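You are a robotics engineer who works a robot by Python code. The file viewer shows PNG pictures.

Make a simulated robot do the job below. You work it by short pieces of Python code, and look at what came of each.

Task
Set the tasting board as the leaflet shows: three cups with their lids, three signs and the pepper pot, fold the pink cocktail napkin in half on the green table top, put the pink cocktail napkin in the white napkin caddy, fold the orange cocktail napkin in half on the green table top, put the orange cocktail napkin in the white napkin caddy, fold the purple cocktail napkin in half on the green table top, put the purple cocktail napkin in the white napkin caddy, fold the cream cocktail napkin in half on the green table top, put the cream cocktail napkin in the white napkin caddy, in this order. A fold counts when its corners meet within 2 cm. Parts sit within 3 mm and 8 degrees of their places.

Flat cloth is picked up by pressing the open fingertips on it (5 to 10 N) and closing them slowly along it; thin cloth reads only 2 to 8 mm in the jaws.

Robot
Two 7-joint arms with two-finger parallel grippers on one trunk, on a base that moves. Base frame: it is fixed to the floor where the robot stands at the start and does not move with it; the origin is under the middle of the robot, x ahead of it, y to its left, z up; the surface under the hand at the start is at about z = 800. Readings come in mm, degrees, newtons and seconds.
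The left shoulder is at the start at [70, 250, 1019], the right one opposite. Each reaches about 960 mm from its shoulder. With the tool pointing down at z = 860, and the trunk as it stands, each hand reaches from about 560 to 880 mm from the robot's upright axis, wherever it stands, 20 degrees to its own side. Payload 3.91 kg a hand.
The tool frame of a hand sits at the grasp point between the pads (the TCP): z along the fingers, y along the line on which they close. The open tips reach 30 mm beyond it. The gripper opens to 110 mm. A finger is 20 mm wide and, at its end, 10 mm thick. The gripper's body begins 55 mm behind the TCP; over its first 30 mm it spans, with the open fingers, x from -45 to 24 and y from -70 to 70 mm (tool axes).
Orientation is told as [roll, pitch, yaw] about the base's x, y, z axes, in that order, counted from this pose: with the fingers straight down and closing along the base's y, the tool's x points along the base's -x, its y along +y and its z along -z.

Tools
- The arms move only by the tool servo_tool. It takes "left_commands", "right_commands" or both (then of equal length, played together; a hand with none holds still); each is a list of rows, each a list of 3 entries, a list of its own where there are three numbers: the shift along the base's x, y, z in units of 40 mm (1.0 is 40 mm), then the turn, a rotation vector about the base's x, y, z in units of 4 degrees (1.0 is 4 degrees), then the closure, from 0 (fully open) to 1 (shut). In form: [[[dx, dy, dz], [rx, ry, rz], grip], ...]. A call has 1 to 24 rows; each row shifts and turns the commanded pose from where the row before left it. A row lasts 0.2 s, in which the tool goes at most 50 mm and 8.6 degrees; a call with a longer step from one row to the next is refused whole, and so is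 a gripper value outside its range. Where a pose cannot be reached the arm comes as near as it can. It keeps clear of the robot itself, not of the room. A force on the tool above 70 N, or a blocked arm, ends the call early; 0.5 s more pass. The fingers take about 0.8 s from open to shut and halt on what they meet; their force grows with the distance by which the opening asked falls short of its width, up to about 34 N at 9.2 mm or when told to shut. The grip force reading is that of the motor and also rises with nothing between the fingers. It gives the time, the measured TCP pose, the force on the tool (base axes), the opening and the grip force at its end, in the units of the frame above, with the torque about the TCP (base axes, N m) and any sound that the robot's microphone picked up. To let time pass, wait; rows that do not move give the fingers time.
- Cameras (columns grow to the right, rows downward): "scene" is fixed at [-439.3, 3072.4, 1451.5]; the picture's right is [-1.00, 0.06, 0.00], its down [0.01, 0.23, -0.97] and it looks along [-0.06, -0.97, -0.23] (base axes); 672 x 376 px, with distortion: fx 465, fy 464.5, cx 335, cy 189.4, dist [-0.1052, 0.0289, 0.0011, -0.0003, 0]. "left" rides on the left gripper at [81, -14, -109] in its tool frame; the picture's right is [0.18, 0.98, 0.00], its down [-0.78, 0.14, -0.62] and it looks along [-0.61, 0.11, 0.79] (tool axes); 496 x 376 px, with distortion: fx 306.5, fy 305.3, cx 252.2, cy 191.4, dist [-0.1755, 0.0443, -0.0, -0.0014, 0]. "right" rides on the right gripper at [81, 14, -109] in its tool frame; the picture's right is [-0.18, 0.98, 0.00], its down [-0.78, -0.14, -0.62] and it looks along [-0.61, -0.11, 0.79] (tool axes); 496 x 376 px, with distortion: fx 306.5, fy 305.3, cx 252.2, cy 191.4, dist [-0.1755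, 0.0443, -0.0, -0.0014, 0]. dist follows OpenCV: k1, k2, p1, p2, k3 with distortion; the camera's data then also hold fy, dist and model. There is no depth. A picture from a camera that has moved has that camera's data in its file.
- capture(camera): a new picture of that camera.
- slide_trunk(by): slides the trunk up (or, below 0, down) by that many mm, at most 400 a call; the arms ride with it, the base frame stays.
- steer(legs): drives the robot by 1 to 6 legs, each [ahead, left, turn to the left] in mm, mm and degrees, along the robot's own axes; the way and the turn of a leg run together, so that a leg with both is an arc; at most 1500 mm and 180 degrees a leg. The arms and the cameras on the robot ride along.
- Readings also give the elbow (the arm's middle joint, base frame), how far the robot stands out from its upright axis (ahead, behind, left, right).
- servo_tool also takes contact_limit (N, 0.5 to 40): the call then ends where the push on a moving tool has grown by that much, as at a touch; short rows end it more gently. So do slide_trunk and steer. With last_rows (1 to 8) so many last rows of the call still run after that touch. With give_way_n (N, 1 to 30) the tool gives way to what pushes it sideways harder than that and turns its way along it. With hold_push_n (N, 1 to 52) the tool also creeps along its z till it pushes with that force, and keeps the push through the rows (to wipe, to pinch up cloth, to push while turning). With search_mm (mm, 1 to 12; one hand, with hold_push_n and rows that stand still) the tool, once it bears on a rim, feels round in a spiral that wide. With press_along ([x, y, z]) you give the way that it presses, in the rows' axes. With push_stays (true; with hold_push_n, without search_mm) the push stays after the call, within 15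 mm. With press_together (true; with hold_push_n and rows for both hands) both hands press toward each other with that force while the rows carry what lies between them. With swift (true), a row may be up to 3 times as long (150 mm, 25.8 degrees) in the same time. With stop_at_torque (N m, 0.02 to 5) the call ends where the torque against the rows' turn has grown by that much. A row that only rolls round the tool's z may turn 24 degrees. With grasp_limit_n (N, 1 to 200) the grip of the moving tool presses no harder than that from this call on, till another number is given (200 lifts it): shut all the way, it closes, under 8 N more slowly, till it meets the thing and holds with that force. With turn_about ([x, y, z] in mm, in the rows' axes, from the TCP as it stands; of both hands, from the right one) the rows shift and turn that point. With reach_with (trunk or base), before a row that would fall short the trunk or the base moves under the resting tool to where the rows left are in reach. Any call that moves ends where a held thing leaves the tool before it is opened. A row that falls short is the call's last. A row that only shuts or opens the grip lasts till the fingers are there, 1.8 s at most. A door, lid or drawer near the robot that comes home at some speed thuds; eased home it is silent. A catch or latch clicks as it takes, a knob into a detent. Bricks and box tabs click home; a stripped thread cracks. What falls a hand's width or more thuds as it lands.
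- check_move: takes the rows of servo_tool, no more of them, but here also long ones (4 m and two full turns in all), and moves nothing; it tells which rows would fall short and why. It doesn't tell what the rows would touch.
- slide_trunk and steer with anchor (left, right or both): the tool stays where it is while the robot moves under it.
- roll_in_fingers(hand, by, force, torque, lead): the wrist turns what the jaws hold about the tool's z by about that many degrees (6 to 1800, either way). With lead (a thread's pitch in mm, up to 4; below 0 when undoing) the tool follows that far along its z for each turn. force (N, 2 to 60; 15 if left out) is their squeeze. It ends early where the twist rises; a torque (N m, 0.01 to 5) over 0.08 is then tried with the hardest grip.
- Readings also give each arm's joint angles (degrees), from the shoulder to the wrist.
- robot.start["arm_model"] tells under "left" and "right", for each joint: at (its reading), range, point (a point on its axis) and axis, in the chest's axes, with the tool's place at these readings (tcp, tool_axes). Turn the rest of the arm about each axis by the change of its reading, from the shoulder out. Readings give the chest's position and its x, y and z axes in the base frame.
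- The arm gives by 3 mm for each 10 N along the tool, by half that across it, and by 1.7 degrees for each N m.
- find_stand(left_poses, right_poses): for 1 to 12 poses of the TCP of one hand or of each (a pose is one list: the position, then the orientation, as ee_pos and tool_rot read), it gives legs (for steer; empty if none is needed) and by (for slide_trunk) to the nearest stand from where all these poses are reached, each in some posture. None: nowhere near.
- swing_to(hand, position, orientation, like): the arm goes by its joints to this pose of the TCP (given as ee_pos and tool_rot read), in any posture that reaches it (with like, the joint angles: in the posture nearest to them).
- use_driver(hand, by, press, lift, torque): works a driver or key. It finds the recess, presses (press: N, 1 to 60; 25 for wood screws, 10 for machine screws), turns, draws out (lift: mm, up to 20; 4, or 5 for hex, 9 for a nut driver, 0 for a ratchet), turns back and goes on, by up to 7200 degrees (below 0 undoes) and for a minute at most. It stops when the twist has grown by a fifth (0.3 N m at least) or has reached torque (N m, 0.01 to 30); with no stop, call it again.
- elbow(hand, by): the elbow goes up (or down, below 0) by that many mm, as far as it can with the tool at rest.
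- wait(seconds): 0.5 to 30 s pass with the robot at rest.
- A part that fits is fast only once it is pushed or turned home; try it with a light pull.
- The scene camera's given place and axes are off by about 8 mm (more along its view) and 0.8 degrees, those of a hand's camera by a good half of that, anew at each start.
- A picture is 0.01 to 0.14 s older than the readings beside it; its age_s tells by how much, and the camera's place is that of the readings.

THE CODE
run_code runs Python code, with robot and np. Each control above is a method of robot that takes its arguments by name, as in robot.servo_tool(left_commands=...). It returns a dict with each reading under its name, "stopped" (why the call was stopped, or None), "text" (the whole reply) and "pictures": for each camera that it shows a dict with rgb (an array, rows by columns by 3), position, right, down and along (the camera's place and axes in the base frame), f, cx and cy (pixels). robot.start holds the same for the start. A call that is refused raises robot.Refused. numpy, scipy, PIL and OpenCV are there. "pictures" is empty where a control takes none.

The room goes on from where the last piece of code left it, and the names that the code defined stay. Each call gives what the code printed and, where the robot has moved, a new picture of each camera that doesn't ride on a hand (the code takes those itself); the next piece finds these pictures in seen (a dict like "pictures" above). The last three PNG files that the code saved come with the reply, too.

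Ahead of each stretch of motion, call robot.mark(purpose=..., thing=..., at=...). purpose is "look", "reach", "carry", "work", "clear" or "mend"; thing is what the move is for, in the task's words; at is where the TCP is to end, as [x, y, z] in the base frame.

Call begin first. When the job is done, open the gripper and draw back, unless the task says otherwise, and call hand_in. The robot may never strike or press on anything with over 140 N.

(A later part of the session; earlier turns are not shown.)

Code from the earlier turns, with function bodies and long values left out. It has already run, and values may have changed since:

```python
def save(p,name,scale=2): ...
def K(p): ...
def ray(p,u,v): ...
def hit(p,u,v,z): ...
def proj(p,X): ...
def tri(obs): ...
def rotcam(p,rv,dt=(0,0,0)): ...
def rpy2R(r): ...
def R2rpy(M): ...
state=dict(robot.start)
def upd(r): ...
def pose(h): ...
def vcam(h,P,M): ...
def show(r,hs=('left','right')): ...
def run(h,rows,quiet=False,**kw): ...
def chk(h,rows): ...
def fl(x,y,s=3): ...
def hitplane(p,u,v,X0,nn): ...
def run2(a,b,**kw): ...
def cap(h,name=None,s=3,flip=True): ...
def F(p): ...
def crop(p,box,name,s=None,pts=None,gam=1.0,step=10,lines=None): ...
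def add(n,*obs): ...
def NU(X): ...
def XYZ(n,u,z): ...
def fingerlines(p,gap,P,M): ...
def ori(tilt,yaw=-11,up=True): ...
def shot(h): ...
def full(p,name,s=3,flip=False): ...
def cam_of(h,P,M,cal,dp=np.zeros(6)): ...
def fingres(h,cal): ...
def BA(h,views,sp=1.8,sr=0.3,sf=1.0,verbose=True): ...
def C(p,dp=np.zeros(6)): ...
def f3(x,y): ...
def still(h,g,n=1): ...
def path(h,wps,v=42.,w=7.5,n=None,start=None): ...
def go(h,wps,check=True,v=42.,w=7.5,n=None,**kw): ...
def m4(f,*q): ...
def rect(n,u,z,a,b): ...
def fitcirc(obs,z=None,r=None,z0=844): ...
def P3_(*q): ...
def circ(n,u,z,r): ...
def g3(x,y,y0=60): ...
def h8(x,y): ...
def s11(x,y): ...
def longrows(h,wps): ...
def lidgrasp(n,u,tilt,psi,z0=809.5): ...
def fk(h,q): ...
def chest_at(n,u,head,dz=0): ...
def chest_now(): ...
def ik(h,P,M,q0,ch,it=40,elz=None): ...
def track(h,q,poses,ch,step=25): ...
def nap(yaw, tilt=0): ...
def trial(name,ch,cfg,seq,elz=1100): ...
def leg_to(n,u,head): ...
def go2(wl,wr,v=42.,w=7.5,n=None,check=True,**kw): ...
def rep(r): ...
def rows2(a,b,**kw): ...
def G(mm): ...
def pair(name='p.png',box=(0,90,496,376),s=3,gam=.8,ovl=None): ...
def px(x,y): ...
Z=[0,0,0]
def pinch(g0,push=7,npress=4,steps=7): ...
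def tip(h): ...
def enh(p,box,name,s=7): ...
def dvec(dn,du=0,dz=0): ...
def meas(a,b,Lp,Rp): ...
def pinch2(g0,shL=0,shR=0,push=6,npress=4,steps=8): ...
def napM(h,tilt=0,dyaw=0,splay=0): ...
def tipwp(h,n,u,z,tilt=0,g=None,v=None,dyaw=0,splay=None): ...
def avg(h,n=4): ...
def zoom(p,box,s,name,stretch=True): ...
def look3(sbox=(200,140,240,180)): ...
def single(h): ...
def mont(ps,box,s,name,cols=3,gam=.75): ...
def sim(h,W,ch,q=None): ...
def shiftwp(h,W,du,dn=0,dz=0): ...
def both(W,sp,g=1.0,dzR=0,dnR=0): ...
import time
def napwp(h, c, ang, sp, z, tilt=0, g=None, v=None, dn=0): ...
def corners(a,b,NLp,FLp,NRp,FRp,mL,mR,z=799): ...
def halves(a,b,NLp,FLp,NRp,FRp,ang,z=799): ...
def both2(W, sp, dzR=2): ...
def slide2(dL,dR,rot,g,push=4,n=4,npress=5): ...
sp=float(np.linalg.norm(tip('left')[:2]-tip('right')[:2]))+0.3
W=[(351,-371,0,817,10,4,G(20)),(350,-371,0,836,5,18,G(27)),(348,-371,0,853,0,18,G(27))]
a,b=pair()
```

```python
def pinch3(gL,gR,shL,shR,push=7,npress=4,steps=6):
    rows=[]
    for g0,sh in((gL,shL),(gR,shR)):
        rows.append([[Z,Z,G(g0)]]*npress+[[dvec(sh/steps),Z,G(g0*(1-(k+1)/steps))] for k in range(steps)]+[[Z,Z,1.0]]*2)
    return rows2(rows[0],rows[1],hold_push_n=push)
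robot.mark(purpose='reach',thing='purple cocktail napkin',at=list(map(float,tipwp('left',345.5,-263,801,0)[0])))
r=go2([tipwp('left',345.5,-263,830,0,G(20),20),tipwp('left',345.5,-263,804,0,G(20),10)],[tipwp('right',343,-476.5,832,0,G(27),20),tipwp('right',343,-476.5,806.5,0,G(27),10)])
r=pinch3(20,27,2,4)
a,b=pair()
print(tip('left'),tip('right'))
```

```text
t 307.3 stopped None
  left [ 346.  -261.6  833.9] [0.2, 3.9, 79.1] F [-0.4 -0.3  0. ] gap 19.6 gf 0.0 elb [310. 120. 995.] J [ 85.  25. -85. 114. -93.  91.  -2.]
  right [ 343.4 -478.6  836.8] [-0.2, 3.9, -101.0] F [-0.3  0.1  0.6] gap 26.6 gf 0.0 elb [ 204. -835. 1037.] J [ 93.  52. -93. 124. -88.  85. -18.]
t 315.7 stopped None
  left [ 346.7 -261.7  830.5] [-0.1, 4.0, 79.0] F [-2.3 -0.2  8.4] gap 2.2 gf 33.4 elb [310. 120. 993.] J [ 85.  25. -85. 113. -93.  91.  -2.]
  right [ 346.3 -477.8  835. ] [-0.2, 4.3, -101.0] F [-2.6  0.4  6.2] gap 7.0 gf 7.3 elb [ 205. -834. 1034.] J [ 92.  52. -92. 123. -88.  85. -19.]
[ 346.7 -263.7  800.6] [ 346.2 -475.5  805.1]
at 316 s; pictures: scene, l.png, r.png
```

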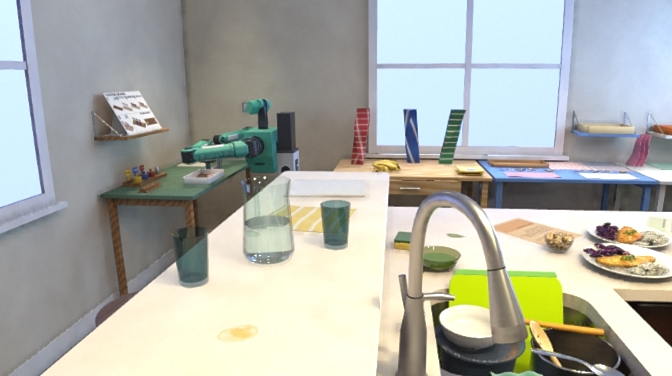

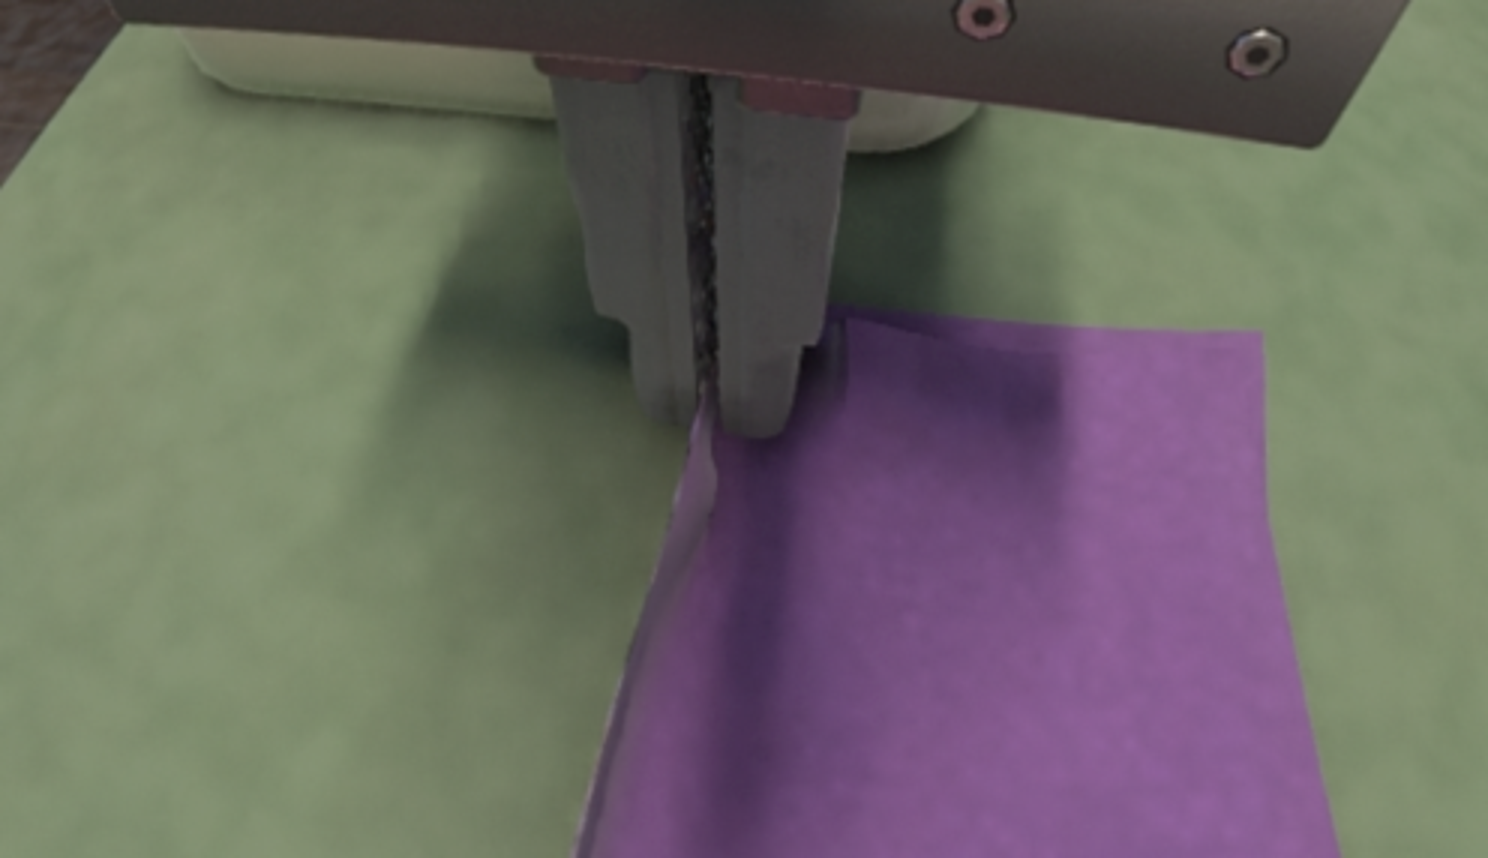

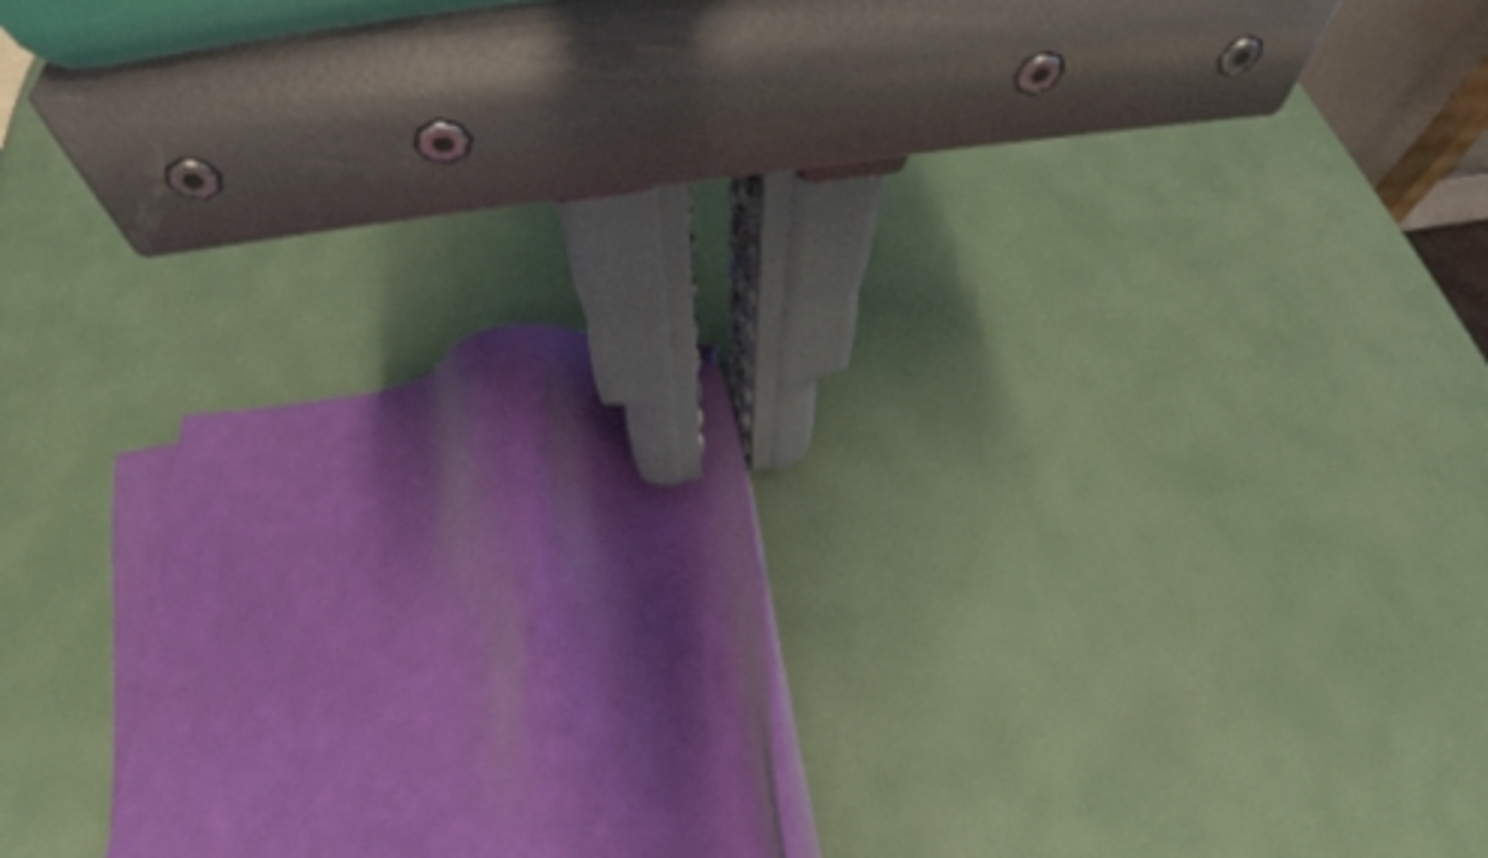

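```python
meas(a,b,[('low corner',(1263,333),799)],[('top corner',(184,415),800),('low corner',(118,456),799)])
robot.mark(purpose='carry',thing='purple cocktail napkin',at=list(map(float,tipwp('left',244,50,830,3)[0])))
r=go2([tipwp('left',347,-263.7,812,0,1.0,4),tipwp('left',349,-263.7,832,0,1.0,12)],[tipwp('right',346,-476,816,0,1.0,4),tipwp('right',348,-476,835,0,1.0,12)])
a,b=pair()
```

```text
L low corner [ 443.7 -237.9  799. ]
R top corner [ 446.6 -494.8  800. ]
R low corner [ 460.  -488.3  799. ]
t 317.2 stopped None
  left [ 349.6 -261.5  858.5] [0.0, 3.9, 79.1] F [-0.2 -0.4 -0.8] gap 2.2 gf 34.2 elb [ 311.  119. 1008.] J [ 87.  25. -83. 113. -90.  93.  -2.]
  right [ 349.5 -478.3  861. ] [-0.2, 3.7, -101.1] F [-0.   0.2 -0.1] gap 1.9 gf 34.2 elb [ 207. -833. 1046.] J [ 94.  52. -91. 122. -85.  88. -19.]
at 317 s; pictures: scene, l.png, r.png
```

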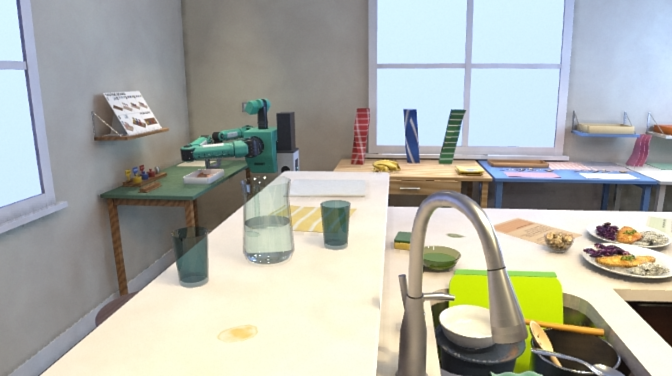

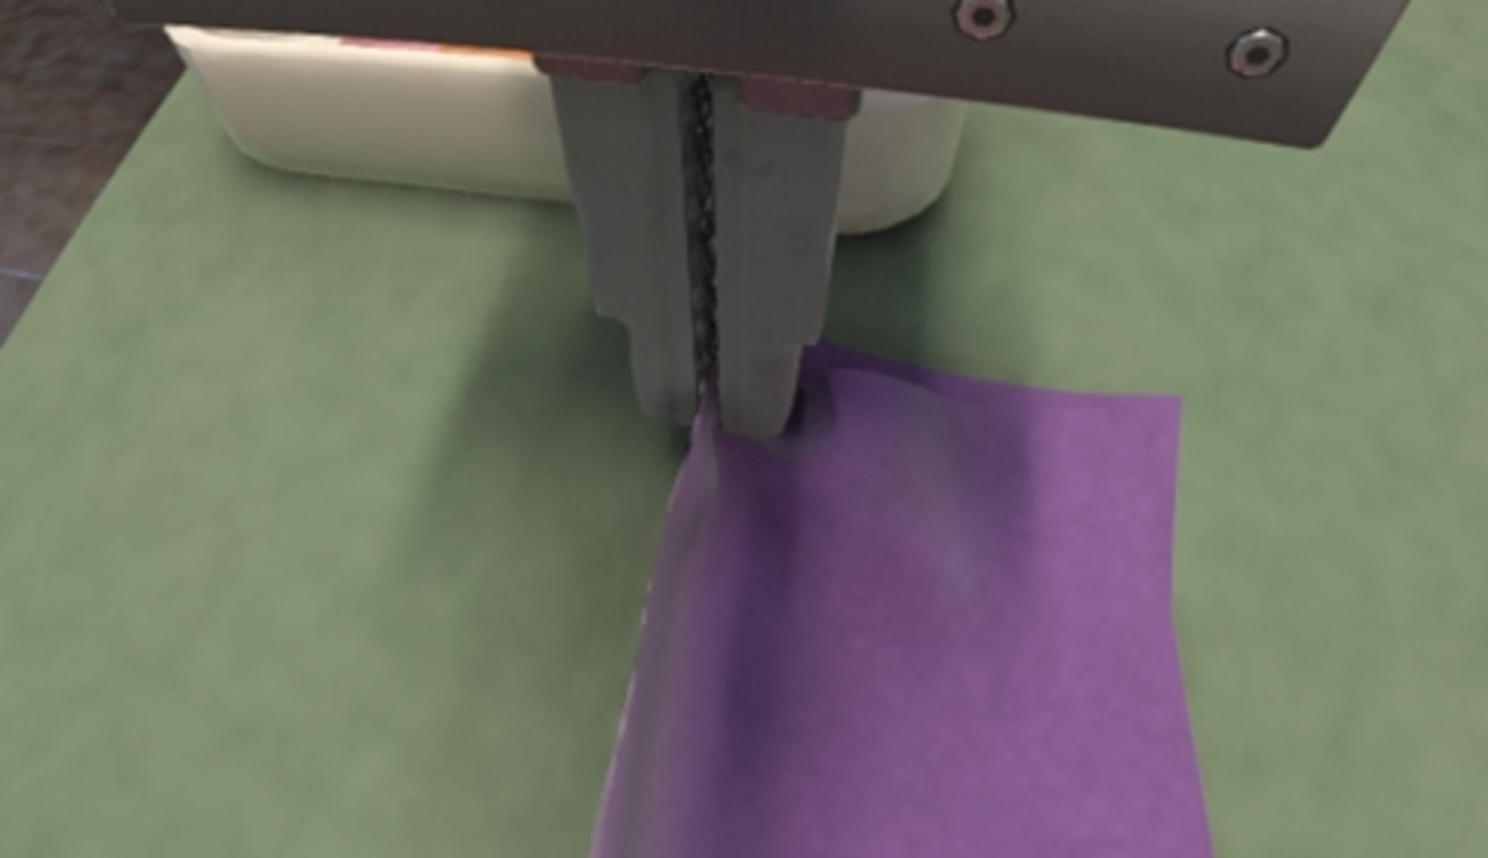

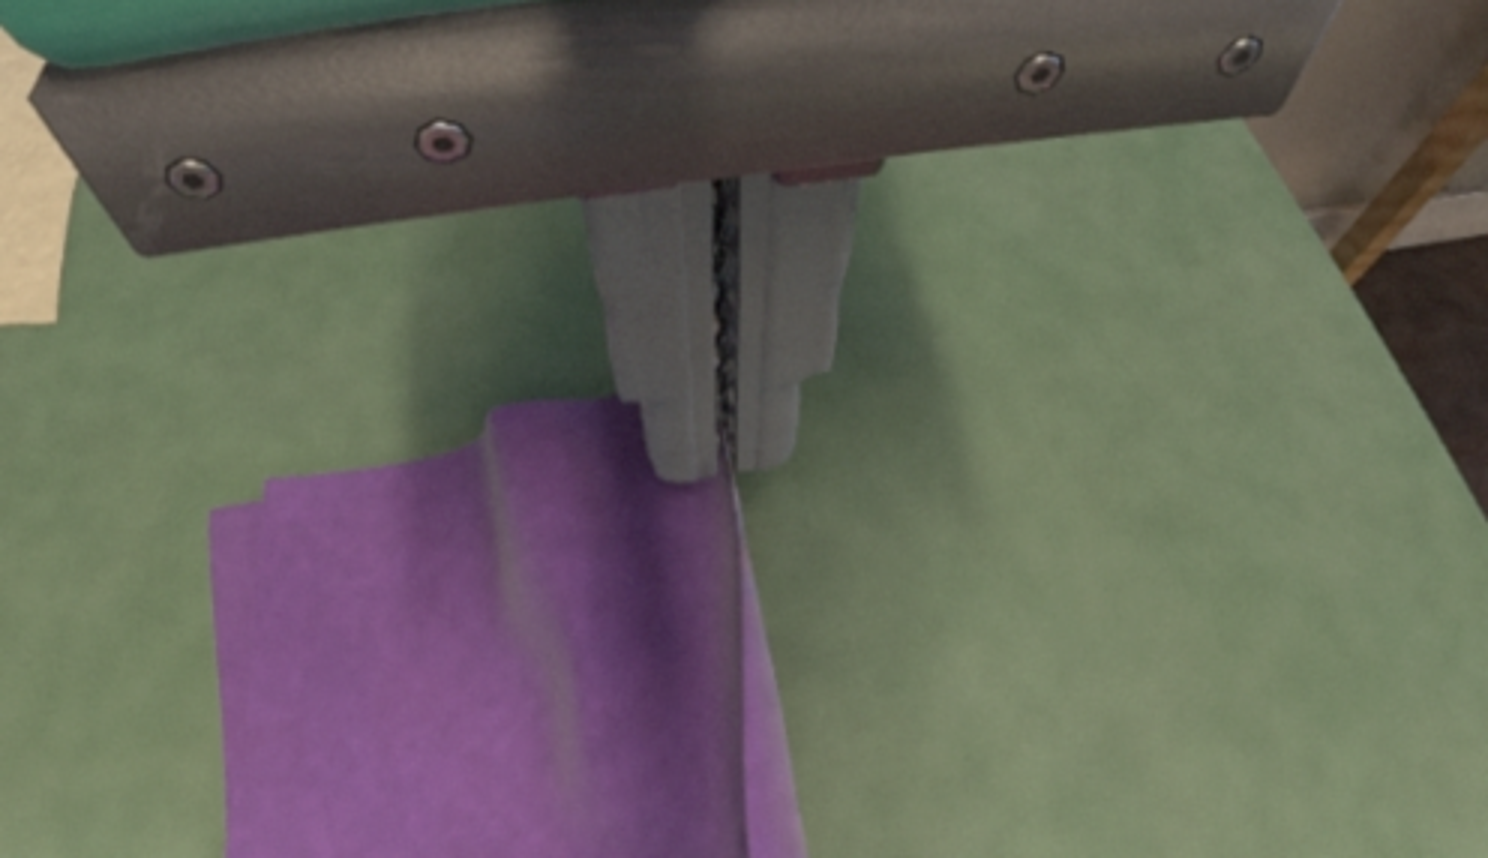

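```python
c0=(tip('left')[:2]+tip('right')[:2])/2;sp=float(np.linalg.norm(tip('left')[:2]-tip('right')[:2]))+0.8;print(c0,sp)
W=[(c0[0]+20,c0[1],0.3,900,0,26),(372,-358,0.5,960,0,30),(368,-297,1,980,0,32),(360,-117,1.6,980,0,32),(358,-56,1.6,968,0,20)]
wl,wr=both2(W,sp,dzR=8)
r=go2(wl,wr)
time.sleep(0.8)
a,b=pair()
print(tip('left'),tip('right'))
```

```text
[ 349.5 -370. ] 213.6323784396144
t 321.9 stopped None
  left [355.4  52.5 998.1] [0.2, 3.9, 80.5] F [-0.2 -0.7 -0.5] gap 2.2 gf 33.8 elb [ 120.  323. 1061.] J [102.  65. -77. 114. -73. 106. -36.]
  right [ 361.3 -164.6 1006.2] [-0.1, 4.0, -99.5] F [0.1 0.7 0.5] gap 1.9 gf 34.2 elb [ 321. -545. 1148.] J [109.   5. -84.  90. -71.  93.  -4.]
[355.4  50.4 968.2] [ 361.2 -162.5  976.3]
at 322 s; pictures: scene, l.png, r.png
```

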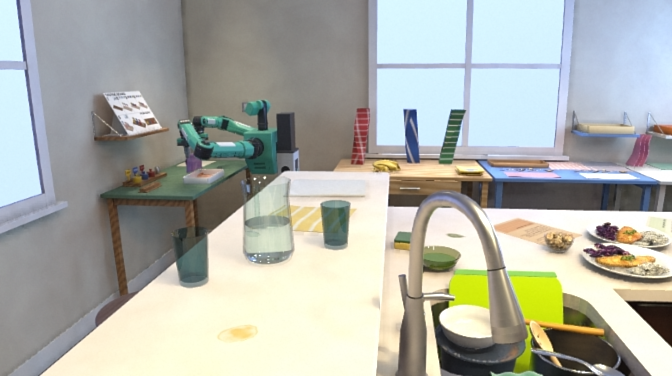

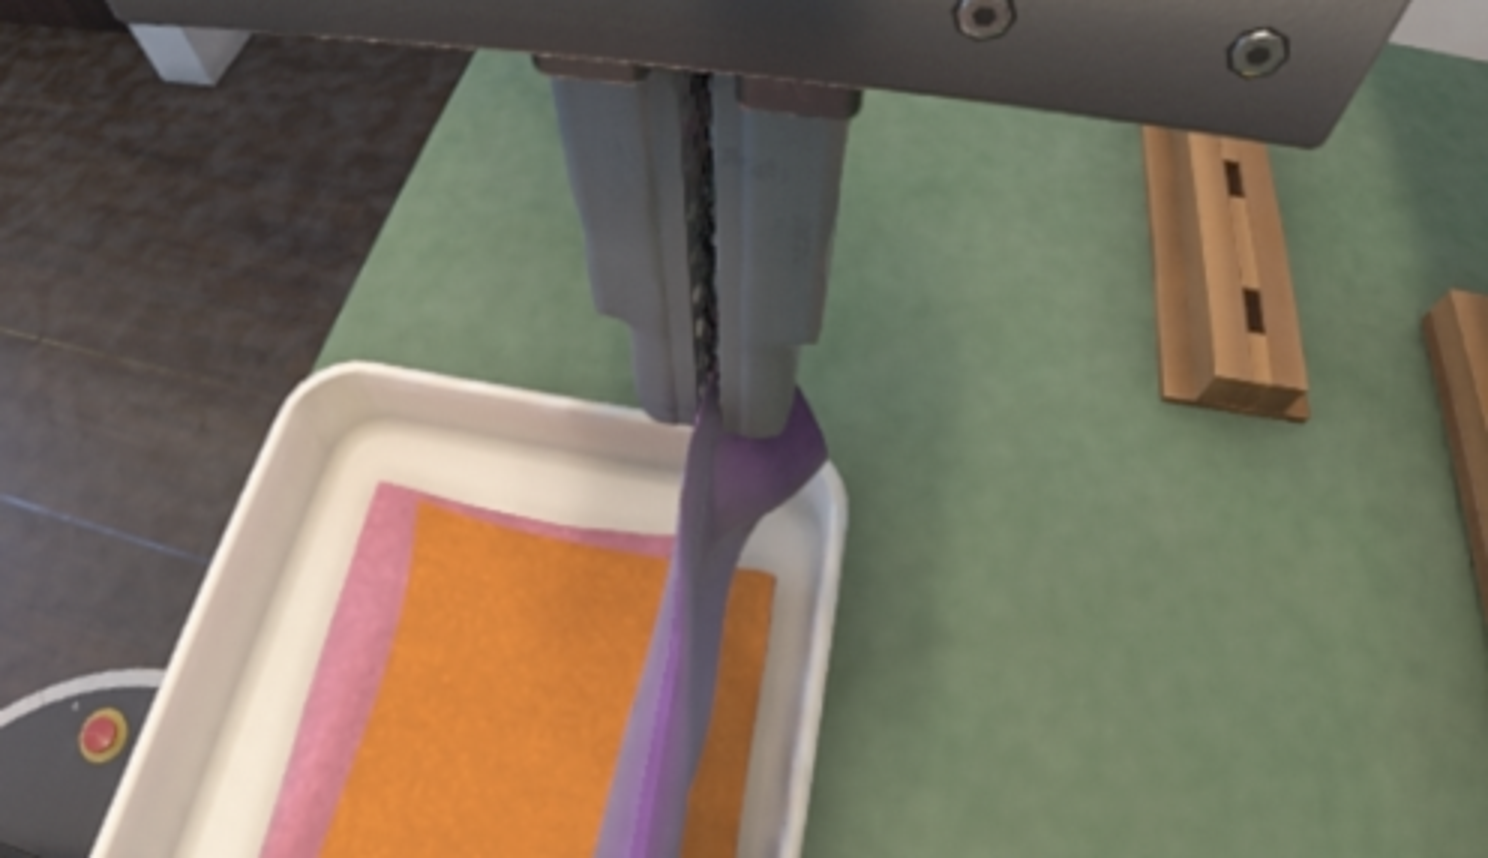

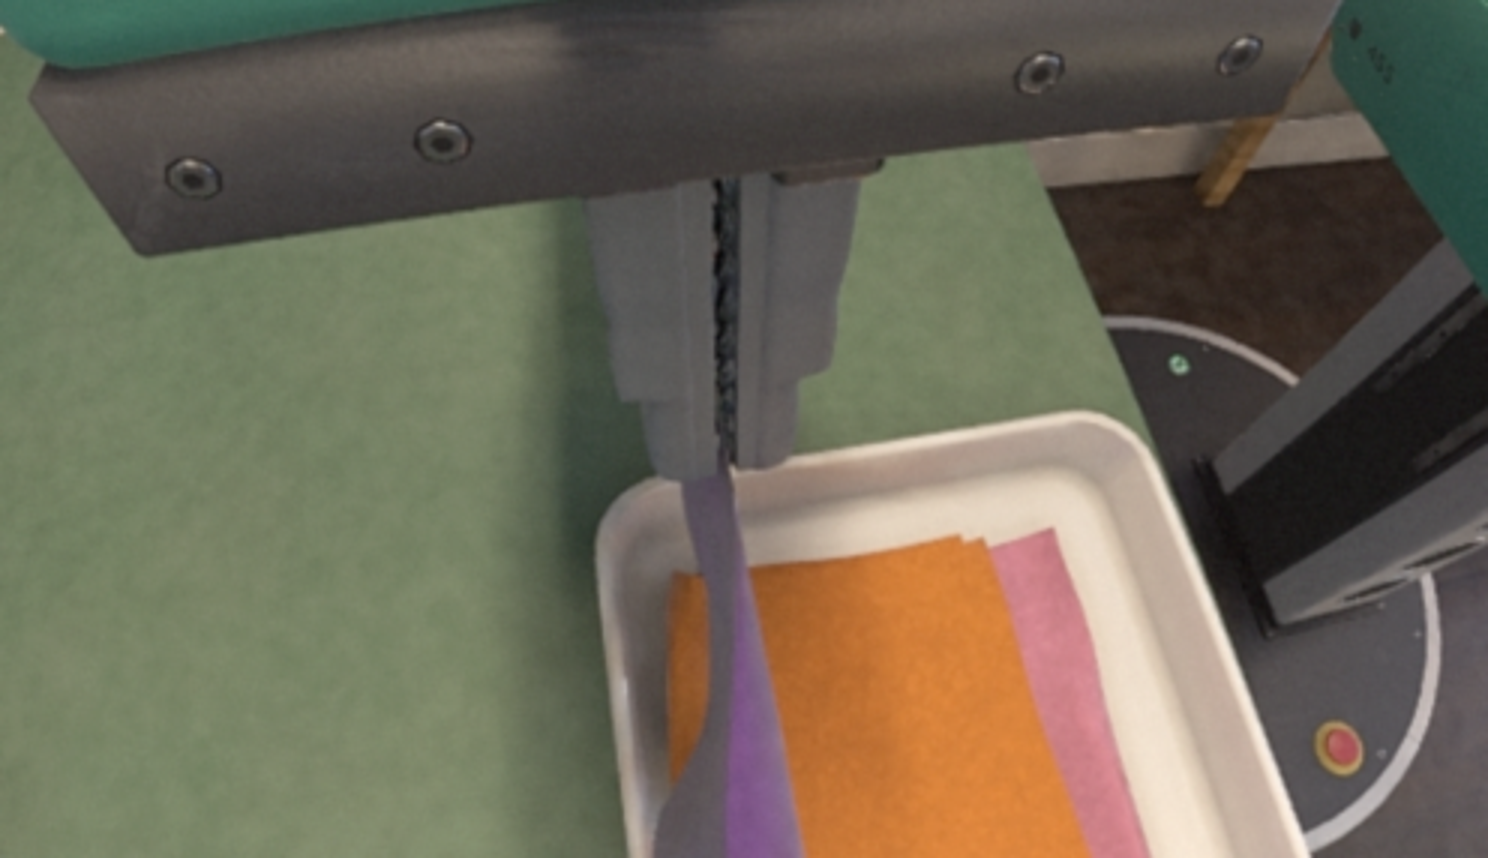

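```python
def both3(W,sp):
    # rows: (n,u,ang,zL,zR,tilt,v[,g])
    wl=[napwp('left',w[:2],w[2],sp,w[3],w[5],w[7] if len(w)>7 else 1.0,w[6]) for w in W]
    wr=[napwp('right',w[:2],w[2],sp,w[4],w[5],w[7] if len(w)>7 else 1.0,w[6]) for w in W]
    return wl,wr
r=go2(*both3([(356,-56,1.6,917,934,0,22)],sp-0.5))
W=[(326,-56,1.6,904,919,0,12),(294,-56,1.6,884,896,1,16),(265,-56,1.6,856,863,2,20),(246,-56,1.6,826,829,3,18)]
r=go2(*both3(W,sp-0.3))
a,b=pair()
print(tip('left'),tip('right'))
```

```text
t 323.5 stopped None
  left [353.6  52.6 946.7] [0.2, 4.0, 80.5] F [-0.5 -0.9 -0.7] gap 2.2 gf 34.3 elb [ 110.  330. 1043.] J [ 97.  67. -79. 117. -77. 101. -37.]
  right [ 359.  -164.6  963.5] [0.3, 4.0, -99.1] F [0.  0.8 0.3] gap 1.9 gf 33.6 elb [ 328. -549. 1127.] J [106.   5. -87.  93. -74.  90.  -3.]
t 326.4 stopped None
  left [240.1  52.6 855.7] [-3.2, 4.3, 80.6] F [-0.3 -1.5 -0.3] gap 2.2 gf 33.9 elb [   7.  362. 1019.] J [ 87.  83. -81. 140. -86.  89. -32.]
  right [ 246.5 -164.8  859.4] [3.0, 4.1, -99.3] F [-0.2  1.6  0.4] gap 1.9 gf 33.9 elb [ 335. -534. 1097.] J [101.   3. -94. 113. -85.  79.  18.]
[241.8  50.4 825.8] [ 248.  -162.6  829.5]
at 326 s; pictures: scene, l.png, r.png
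```

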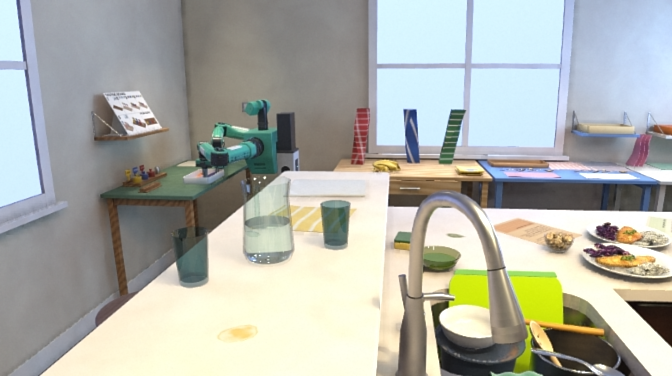

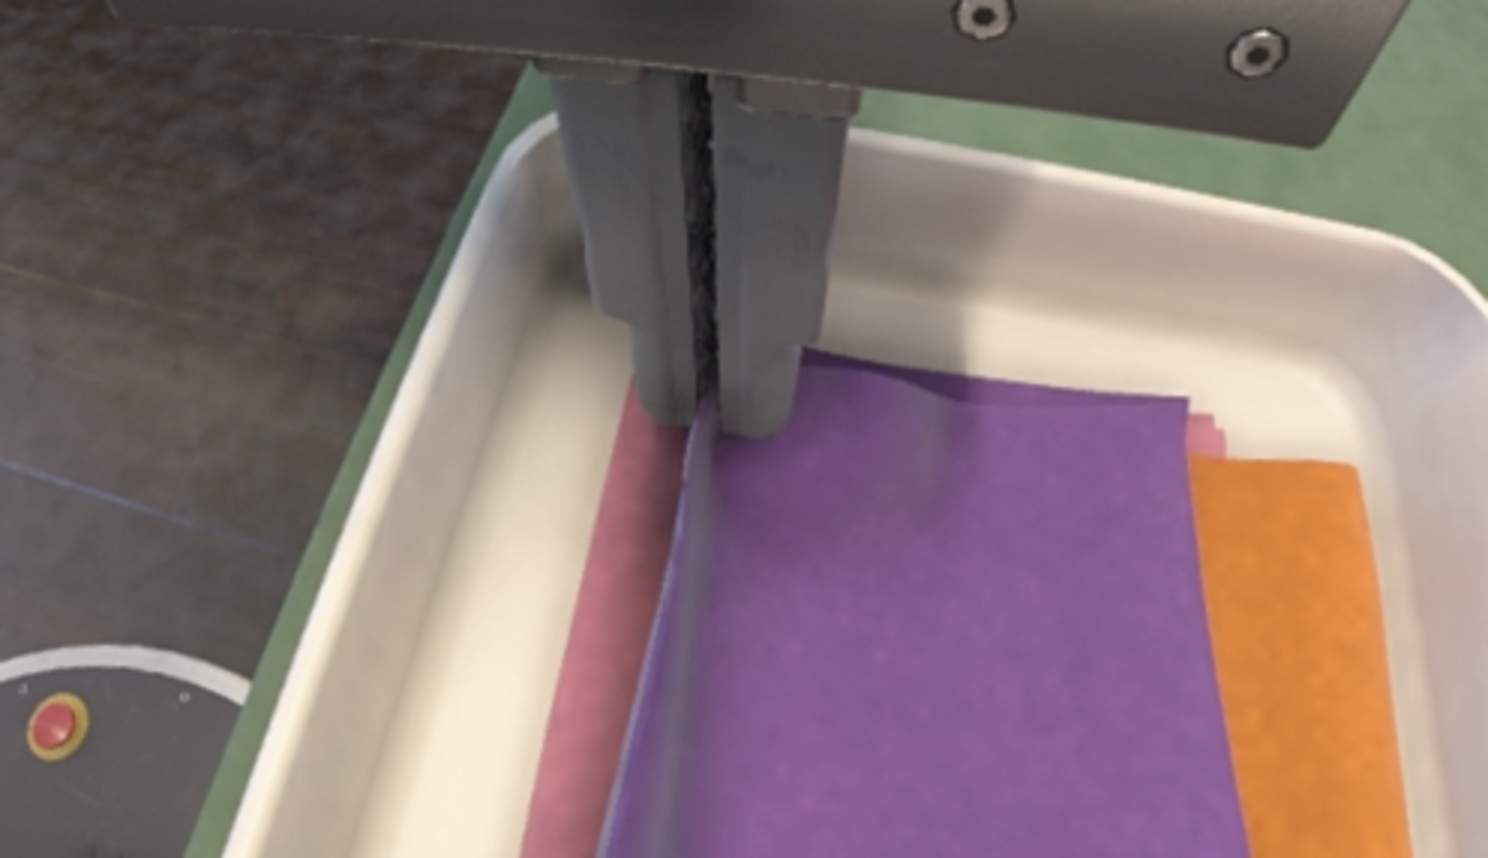

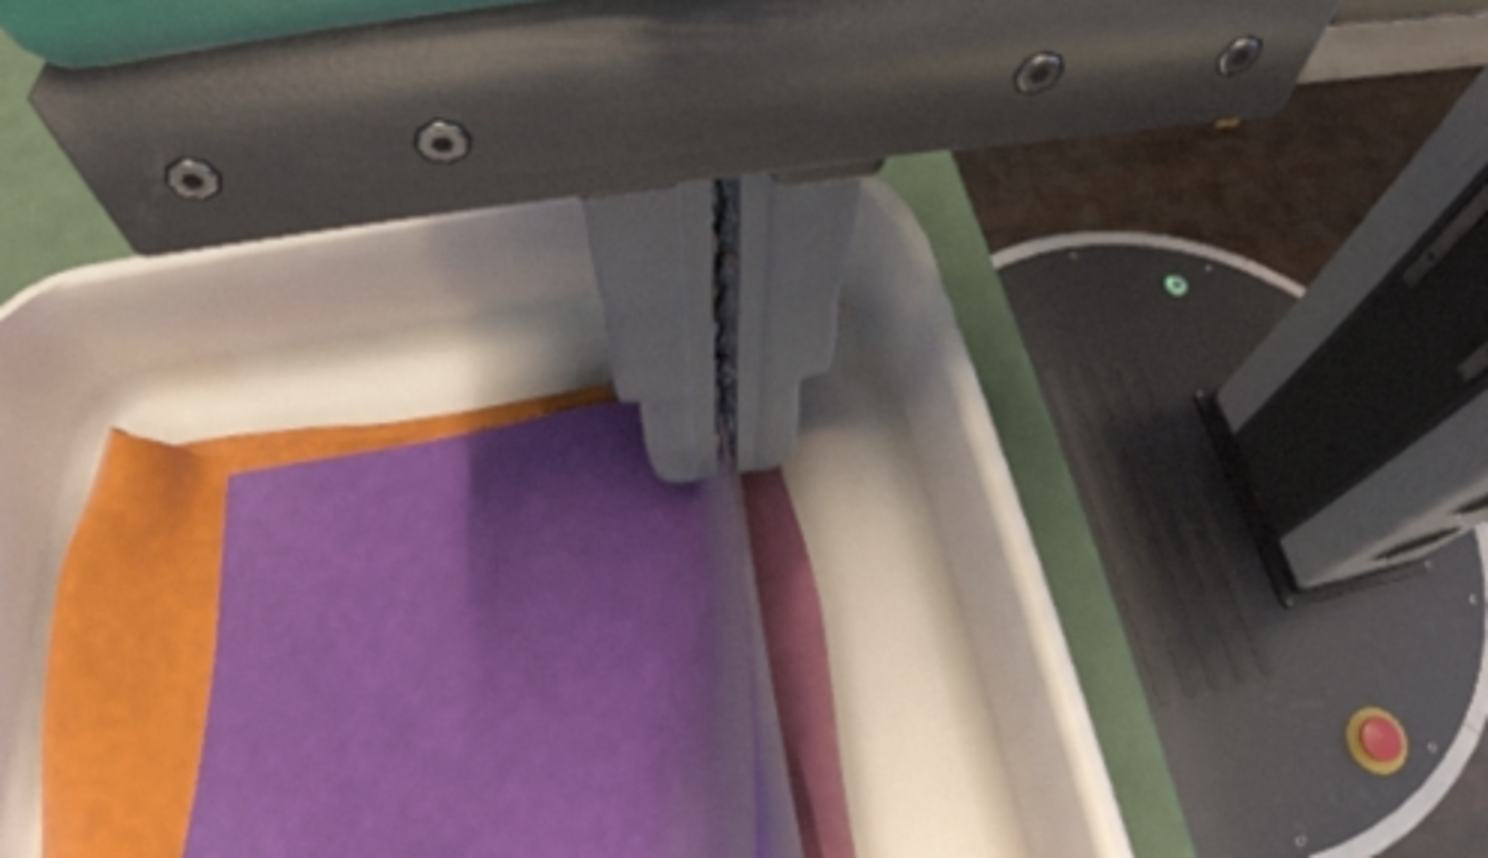

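```python
meas(a,b,[('corner',(1188,398),808)],[('top corner',(229,476),809)])
robot.mark(purpose='clear',thing='purple cocktail napkin',at=list(map(float,tipwp('left',300,48,885,0)[0])))
W=[(247,-56,1.6,830,833,3,4,G(18)),(254,-56,1.6,858,861,2,18,G(24)),(300,-60,1,885,888,0,24,G(40))]
r=go2(*both3(W,sp+3))
a,b=pair()
```

```text
L corner [332.7  75.5 808. ]
R top corner [ 350.1 -175.5  809. ]
t 328.5 stopped None
  left [298.8  50.7 915.4] [0.3, 3.7, 79.8] F [-0.3 -0.1 -0.3] gap 41.1 gf 0.1 elb [  70.  346. 1035.] J [ 95.  74. -80. 127. -78.  98. -34.]
  right [ 302.6 -171.3  917.7] [-0.2, 4.0, -99.9] F [-0.4  0.2  0. ] gap 40.7 gf 0.1 elb [ 331. -555. 1112.] J [103.   6. -89. 104. -77.  85.   7.]
at 329 s; pictures: scene, l.png, r.png
```

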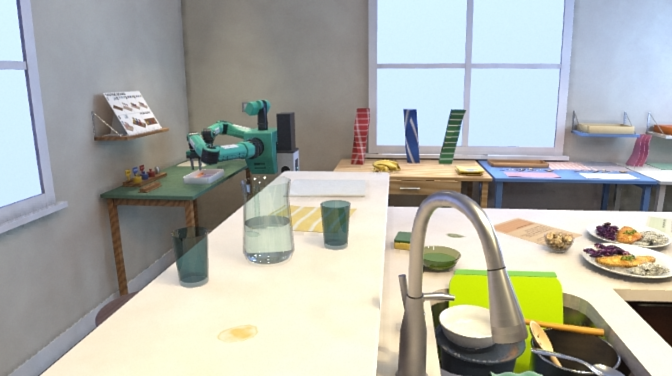

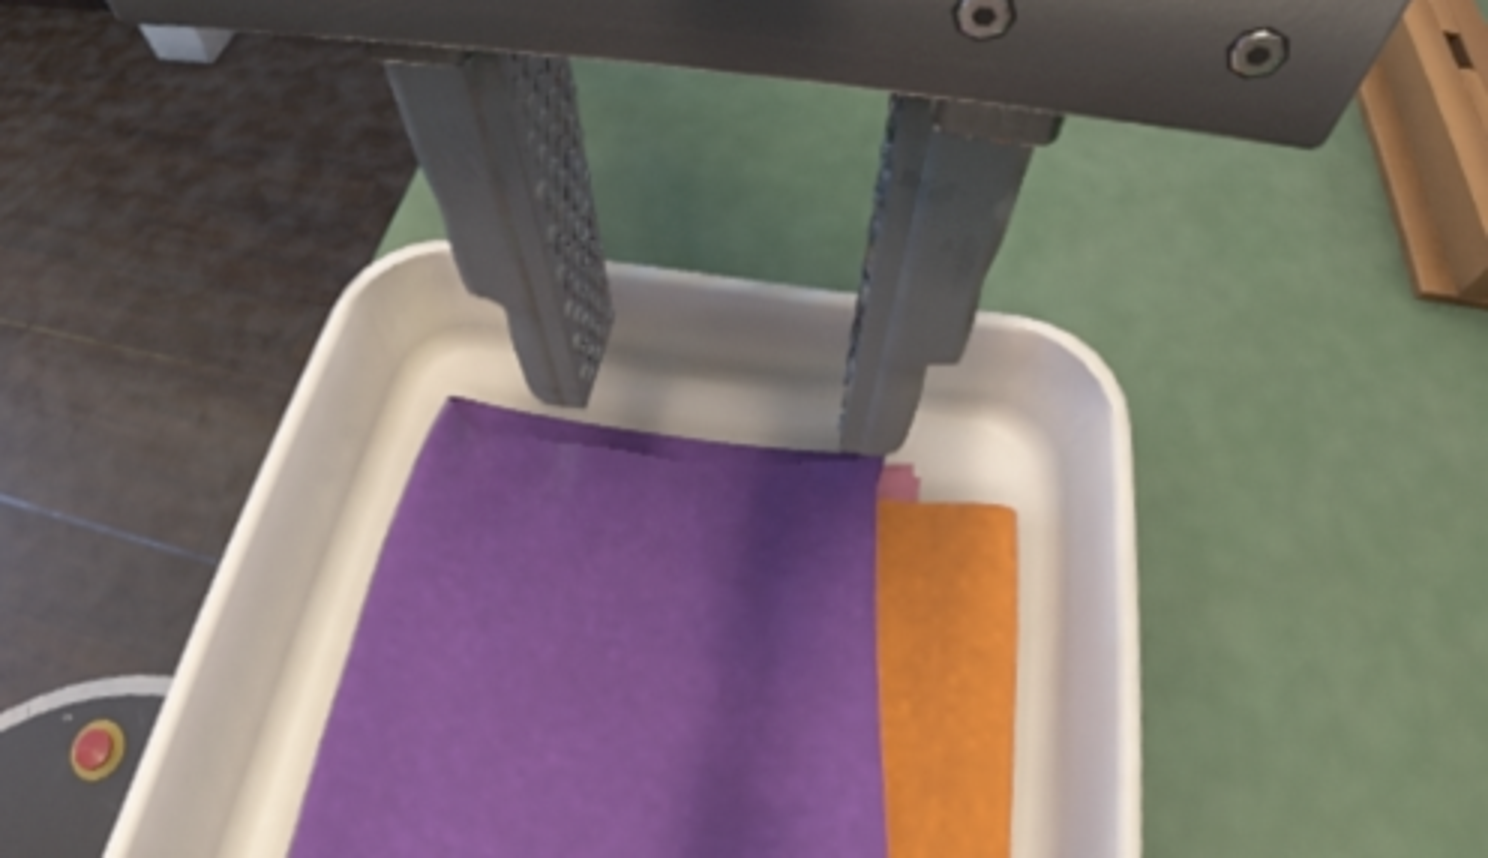

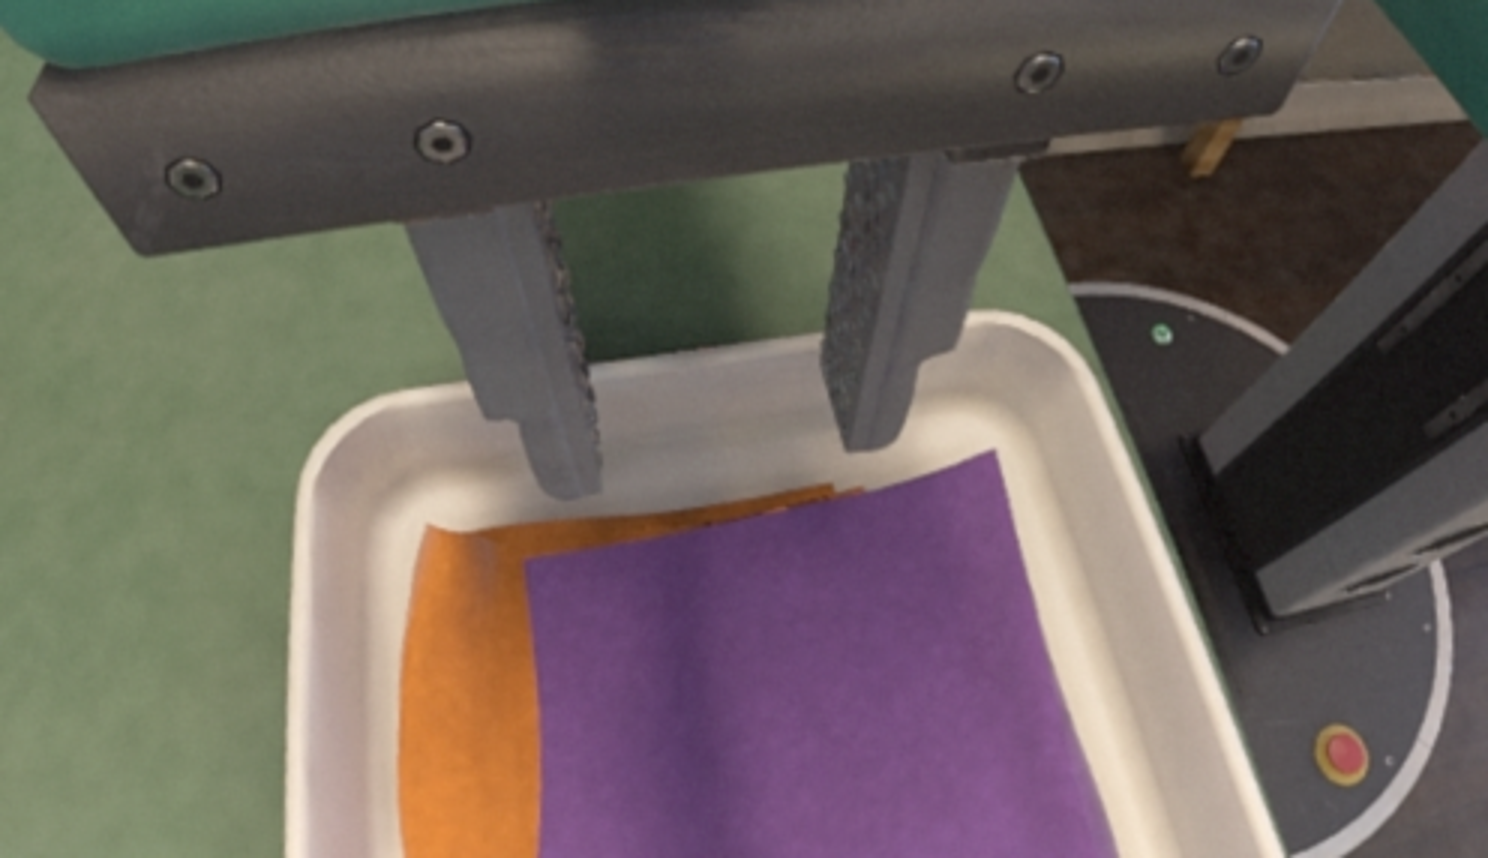

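```python
meas(a,b,[('corner',(883,456),808),('crease corner',(450,397),811),('edge2',(888,850),808),('crease2',(290,850),810)],[('top corner',(525,560),809),('crease corner',(996,450),811),('edge2',(540,850),809),('crease2',(1112,850),810)])
print({k:v for k,v in state.items() if 'stand' in k or 'out' in k})
for bn,bu,hd in[(-40,-340,-36),(-60,-350,-33),(-50,-320,-38)]:
    ch=chest_at(bn,bu,hd);print('stand',bn,bu,hd)
    rot=hd+11
    for h in('left','right'):
        q=sim(h,[napwp(h,(500,-560),-10,220,880),napwp(h,(630,-673),-1,216,850),napwp(h,(630,-673),-1,214,801),napwp(h,(615,-660),-1,214,900),napwp(h,(570,-620),-8,214,945)],ch)
```

```text
L corner [332.9  75.1 808. ]
L crease corner [219.5  69.8 811. ]
L edge2 [344.2 -15.3 808. ]
L crease2 [219.6 -43.1 810. ]
R top corner [ 349.9 -175.4  809. ]
R crease corner [ 224.5 -185.8  811. ]
R edge2 [ 351.  -107.7  809. ]
R crease2 [225.7 -85.6 810. ]
{'stands out': [530.0, 290.0, 700.0, 330.0], "right joints allow a turn about the tool's z of": [210.0, -180.0], "left joints allow a turn about the tool's z of": [130.0, -200.0]}
stand -40 -340 -36
left [ 519. -450.  910.] J [ 95.  38. -84. 105. -83.  93.  -7.] err 0.0 elb [ 520.  -69. 1050.] margin 18 umin -69
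left [ 632. -563.  880.] J [ 93.  20. -87.  71. -88.  91. -15.] err 0.0 elb [ 523. -197. 1039.] margin 22 umin -197
left [ 632. -564.  831.] J [ 89.  20. -89.  71. -90.  87. -15.] err 0.0 elb [ 524. -196. 1015.] margin 26 umin -196
left [ 617. -551.  930.] J [ 96.  21. -85.  74. -85.  95. -13.] err 0.0 elb [ 523. -184. 1064.] margin 20 umin -193
left [ 585. -512.  975.] J [ 99.  27. -83.  84. -82.  99. -15.] err 0.0 elb [ 523. -143. 1082.] margin 16 umin -170
right [ 481. -670.  910.] J [ 99.  27. -91.  90. -79.  90. -42.] err 0.0 elb [ 174. -894. 1076.] margin 25 umin -894
right [ 628. -783.  880.] J [ 94.   9. -92.  38. -82.  92. -85.] err 0.0 elb [ 258. -800. 1051.] margin 23 umin -889
right [ 628. -782.  831.] J [ 91.   9. -93.  39. -83.  89. -85.] err 0.0 elb [ 257. -802. 1026.] margin 25 umin -802
right [ 613. -769.  930.] J [ 98.  11. -91.  44. -81.  96. -81.] err 0.0 elb [ 246. -813. 1077.] margin 19 umin -813
right [ 555. -728.  975.] J [102.  20. -89.  65. -78.  97. -60.] err 0.0 elb [ 206. -856. 1102.] margin 18 umin -856
stand -60 -350 -33
left [ 519. -450.  910.] J [ 95.  35. -85. 100. -84.  94. -12.] err 0.0 elb [ 490.  -71. 1050.] margin 18 umin -71
left [ 632. -563.  880.] J [ 93.  15. -87.  64. -88.  91. -20.] err 0.0 elb [ 491. -208. 1040.] margin 22 umin -208
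left [ 632. -564.  831.] J [ 89.  15. -89.  64. -90.  87. -20.] err 0.0 elb [ 492. -208. 1015.] margin 26 umin -208
left [ 617. -551.  930.] J [ 96.  17. -85.  68. -85.  95. -18.] err 0.0 elb [ 491. -194. 1064.] margin 20 umin -204
left [ 585. -512.  975.] J [ 99.  23. -83.  78. -82.  99. -20.] err 0.0 elb [ 492. -150. 1083.] margin 16 umin -178
right [ 481. -670.  910.] J [ 99.  28. -91.  89. -80.  90. -41.] err 0.0 elb [ 177. -898. 1076.] margin 25 umin -898
right [ 628. -783.  880.] J [ 94.  10. -92.  36. -82.  92. -85.] err 0.0 elb [ 258. -800. 1051.] margin 23 umin -893
right [ 628. -782.  831.] J [ 91.  10. -93.  37. -83.  89. -85.] err 0.0 elb [ 257. -803. 1026.] margin 25 umin -803
right [ 613. -769.  930.] J [ 98.  13. -91.  42. -81.  96. -81.] err 0.0 elb [ 246. -814. 1077.] margin 19 umin -814
right [ 555. -728.  975.] J [102.  21. -90.  64. -78.  97. -59.] err 0.0 elb [ 208. -860. 1102.] margin 18 umin -860
stand -50 -320 -38
left [ 519. -450.  910.] J [ 95.  38. -85. 103. -84.  94.  -7.] err 0.0 elb [ 520.  -69. 1049.] margin 18 umin -69
left [ 632. -563.  880.] J [ 93.  19. -87.  67. -88.  91. -16.] err 0.0 elb [ 518. -199. 1039.] margin 22 umin -199
left [ 632. -564.  831.] J [ 89.  19. -89.  68. -90.  87. -16.] err 0.0 elb [ 518. -198. 1015.] margin 26 umin -198
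left [ 617. -551.  930.] J [ 96.  21. -85.  71. -86.  95. -14.] err 0.0 elb [ 518. -185. 1063.] margin 20 umin -195
left [ 585. -512.  975.] J [ 99.  27. -83.  81. -82.  99. -15.] err 0.0 elb [ 519. -144. 1082.] margin 16 umin -171
right [ 481. -670.  910.] J [ 98.  24. -91.  85. -80.  91. -47.] err 0.0 elb [ 159. -870. 1075.] margin 24 umin -870
right [ 628. -783.  880.] J [ 94.  -1. -92.  19. -82.  94. -96.] err 0.0 elb [ 264. -730. 1048.] margin 17 umin -863
right [ 628. -782.  831.] J [ 90.   0. -93.  21. -83.  90. -95.] err 0.0 elb [ 262. -737. 1023.] margin 19 umin -737
right [ 613. -769.  930.] J [ 98.   4. -91.  31. -81.  96. -89.] err 0.0 elb [ 246. -761. 1076.] margin 19 umin -761
right [ 555. -728.  975.] J [102.  16. -89.  58. -78.  98. -65.] err 0.0 elb [ 197. -824. 1102.] margin 17 umin -824
at 329 s; pictures: none, as the robot has not moved
```

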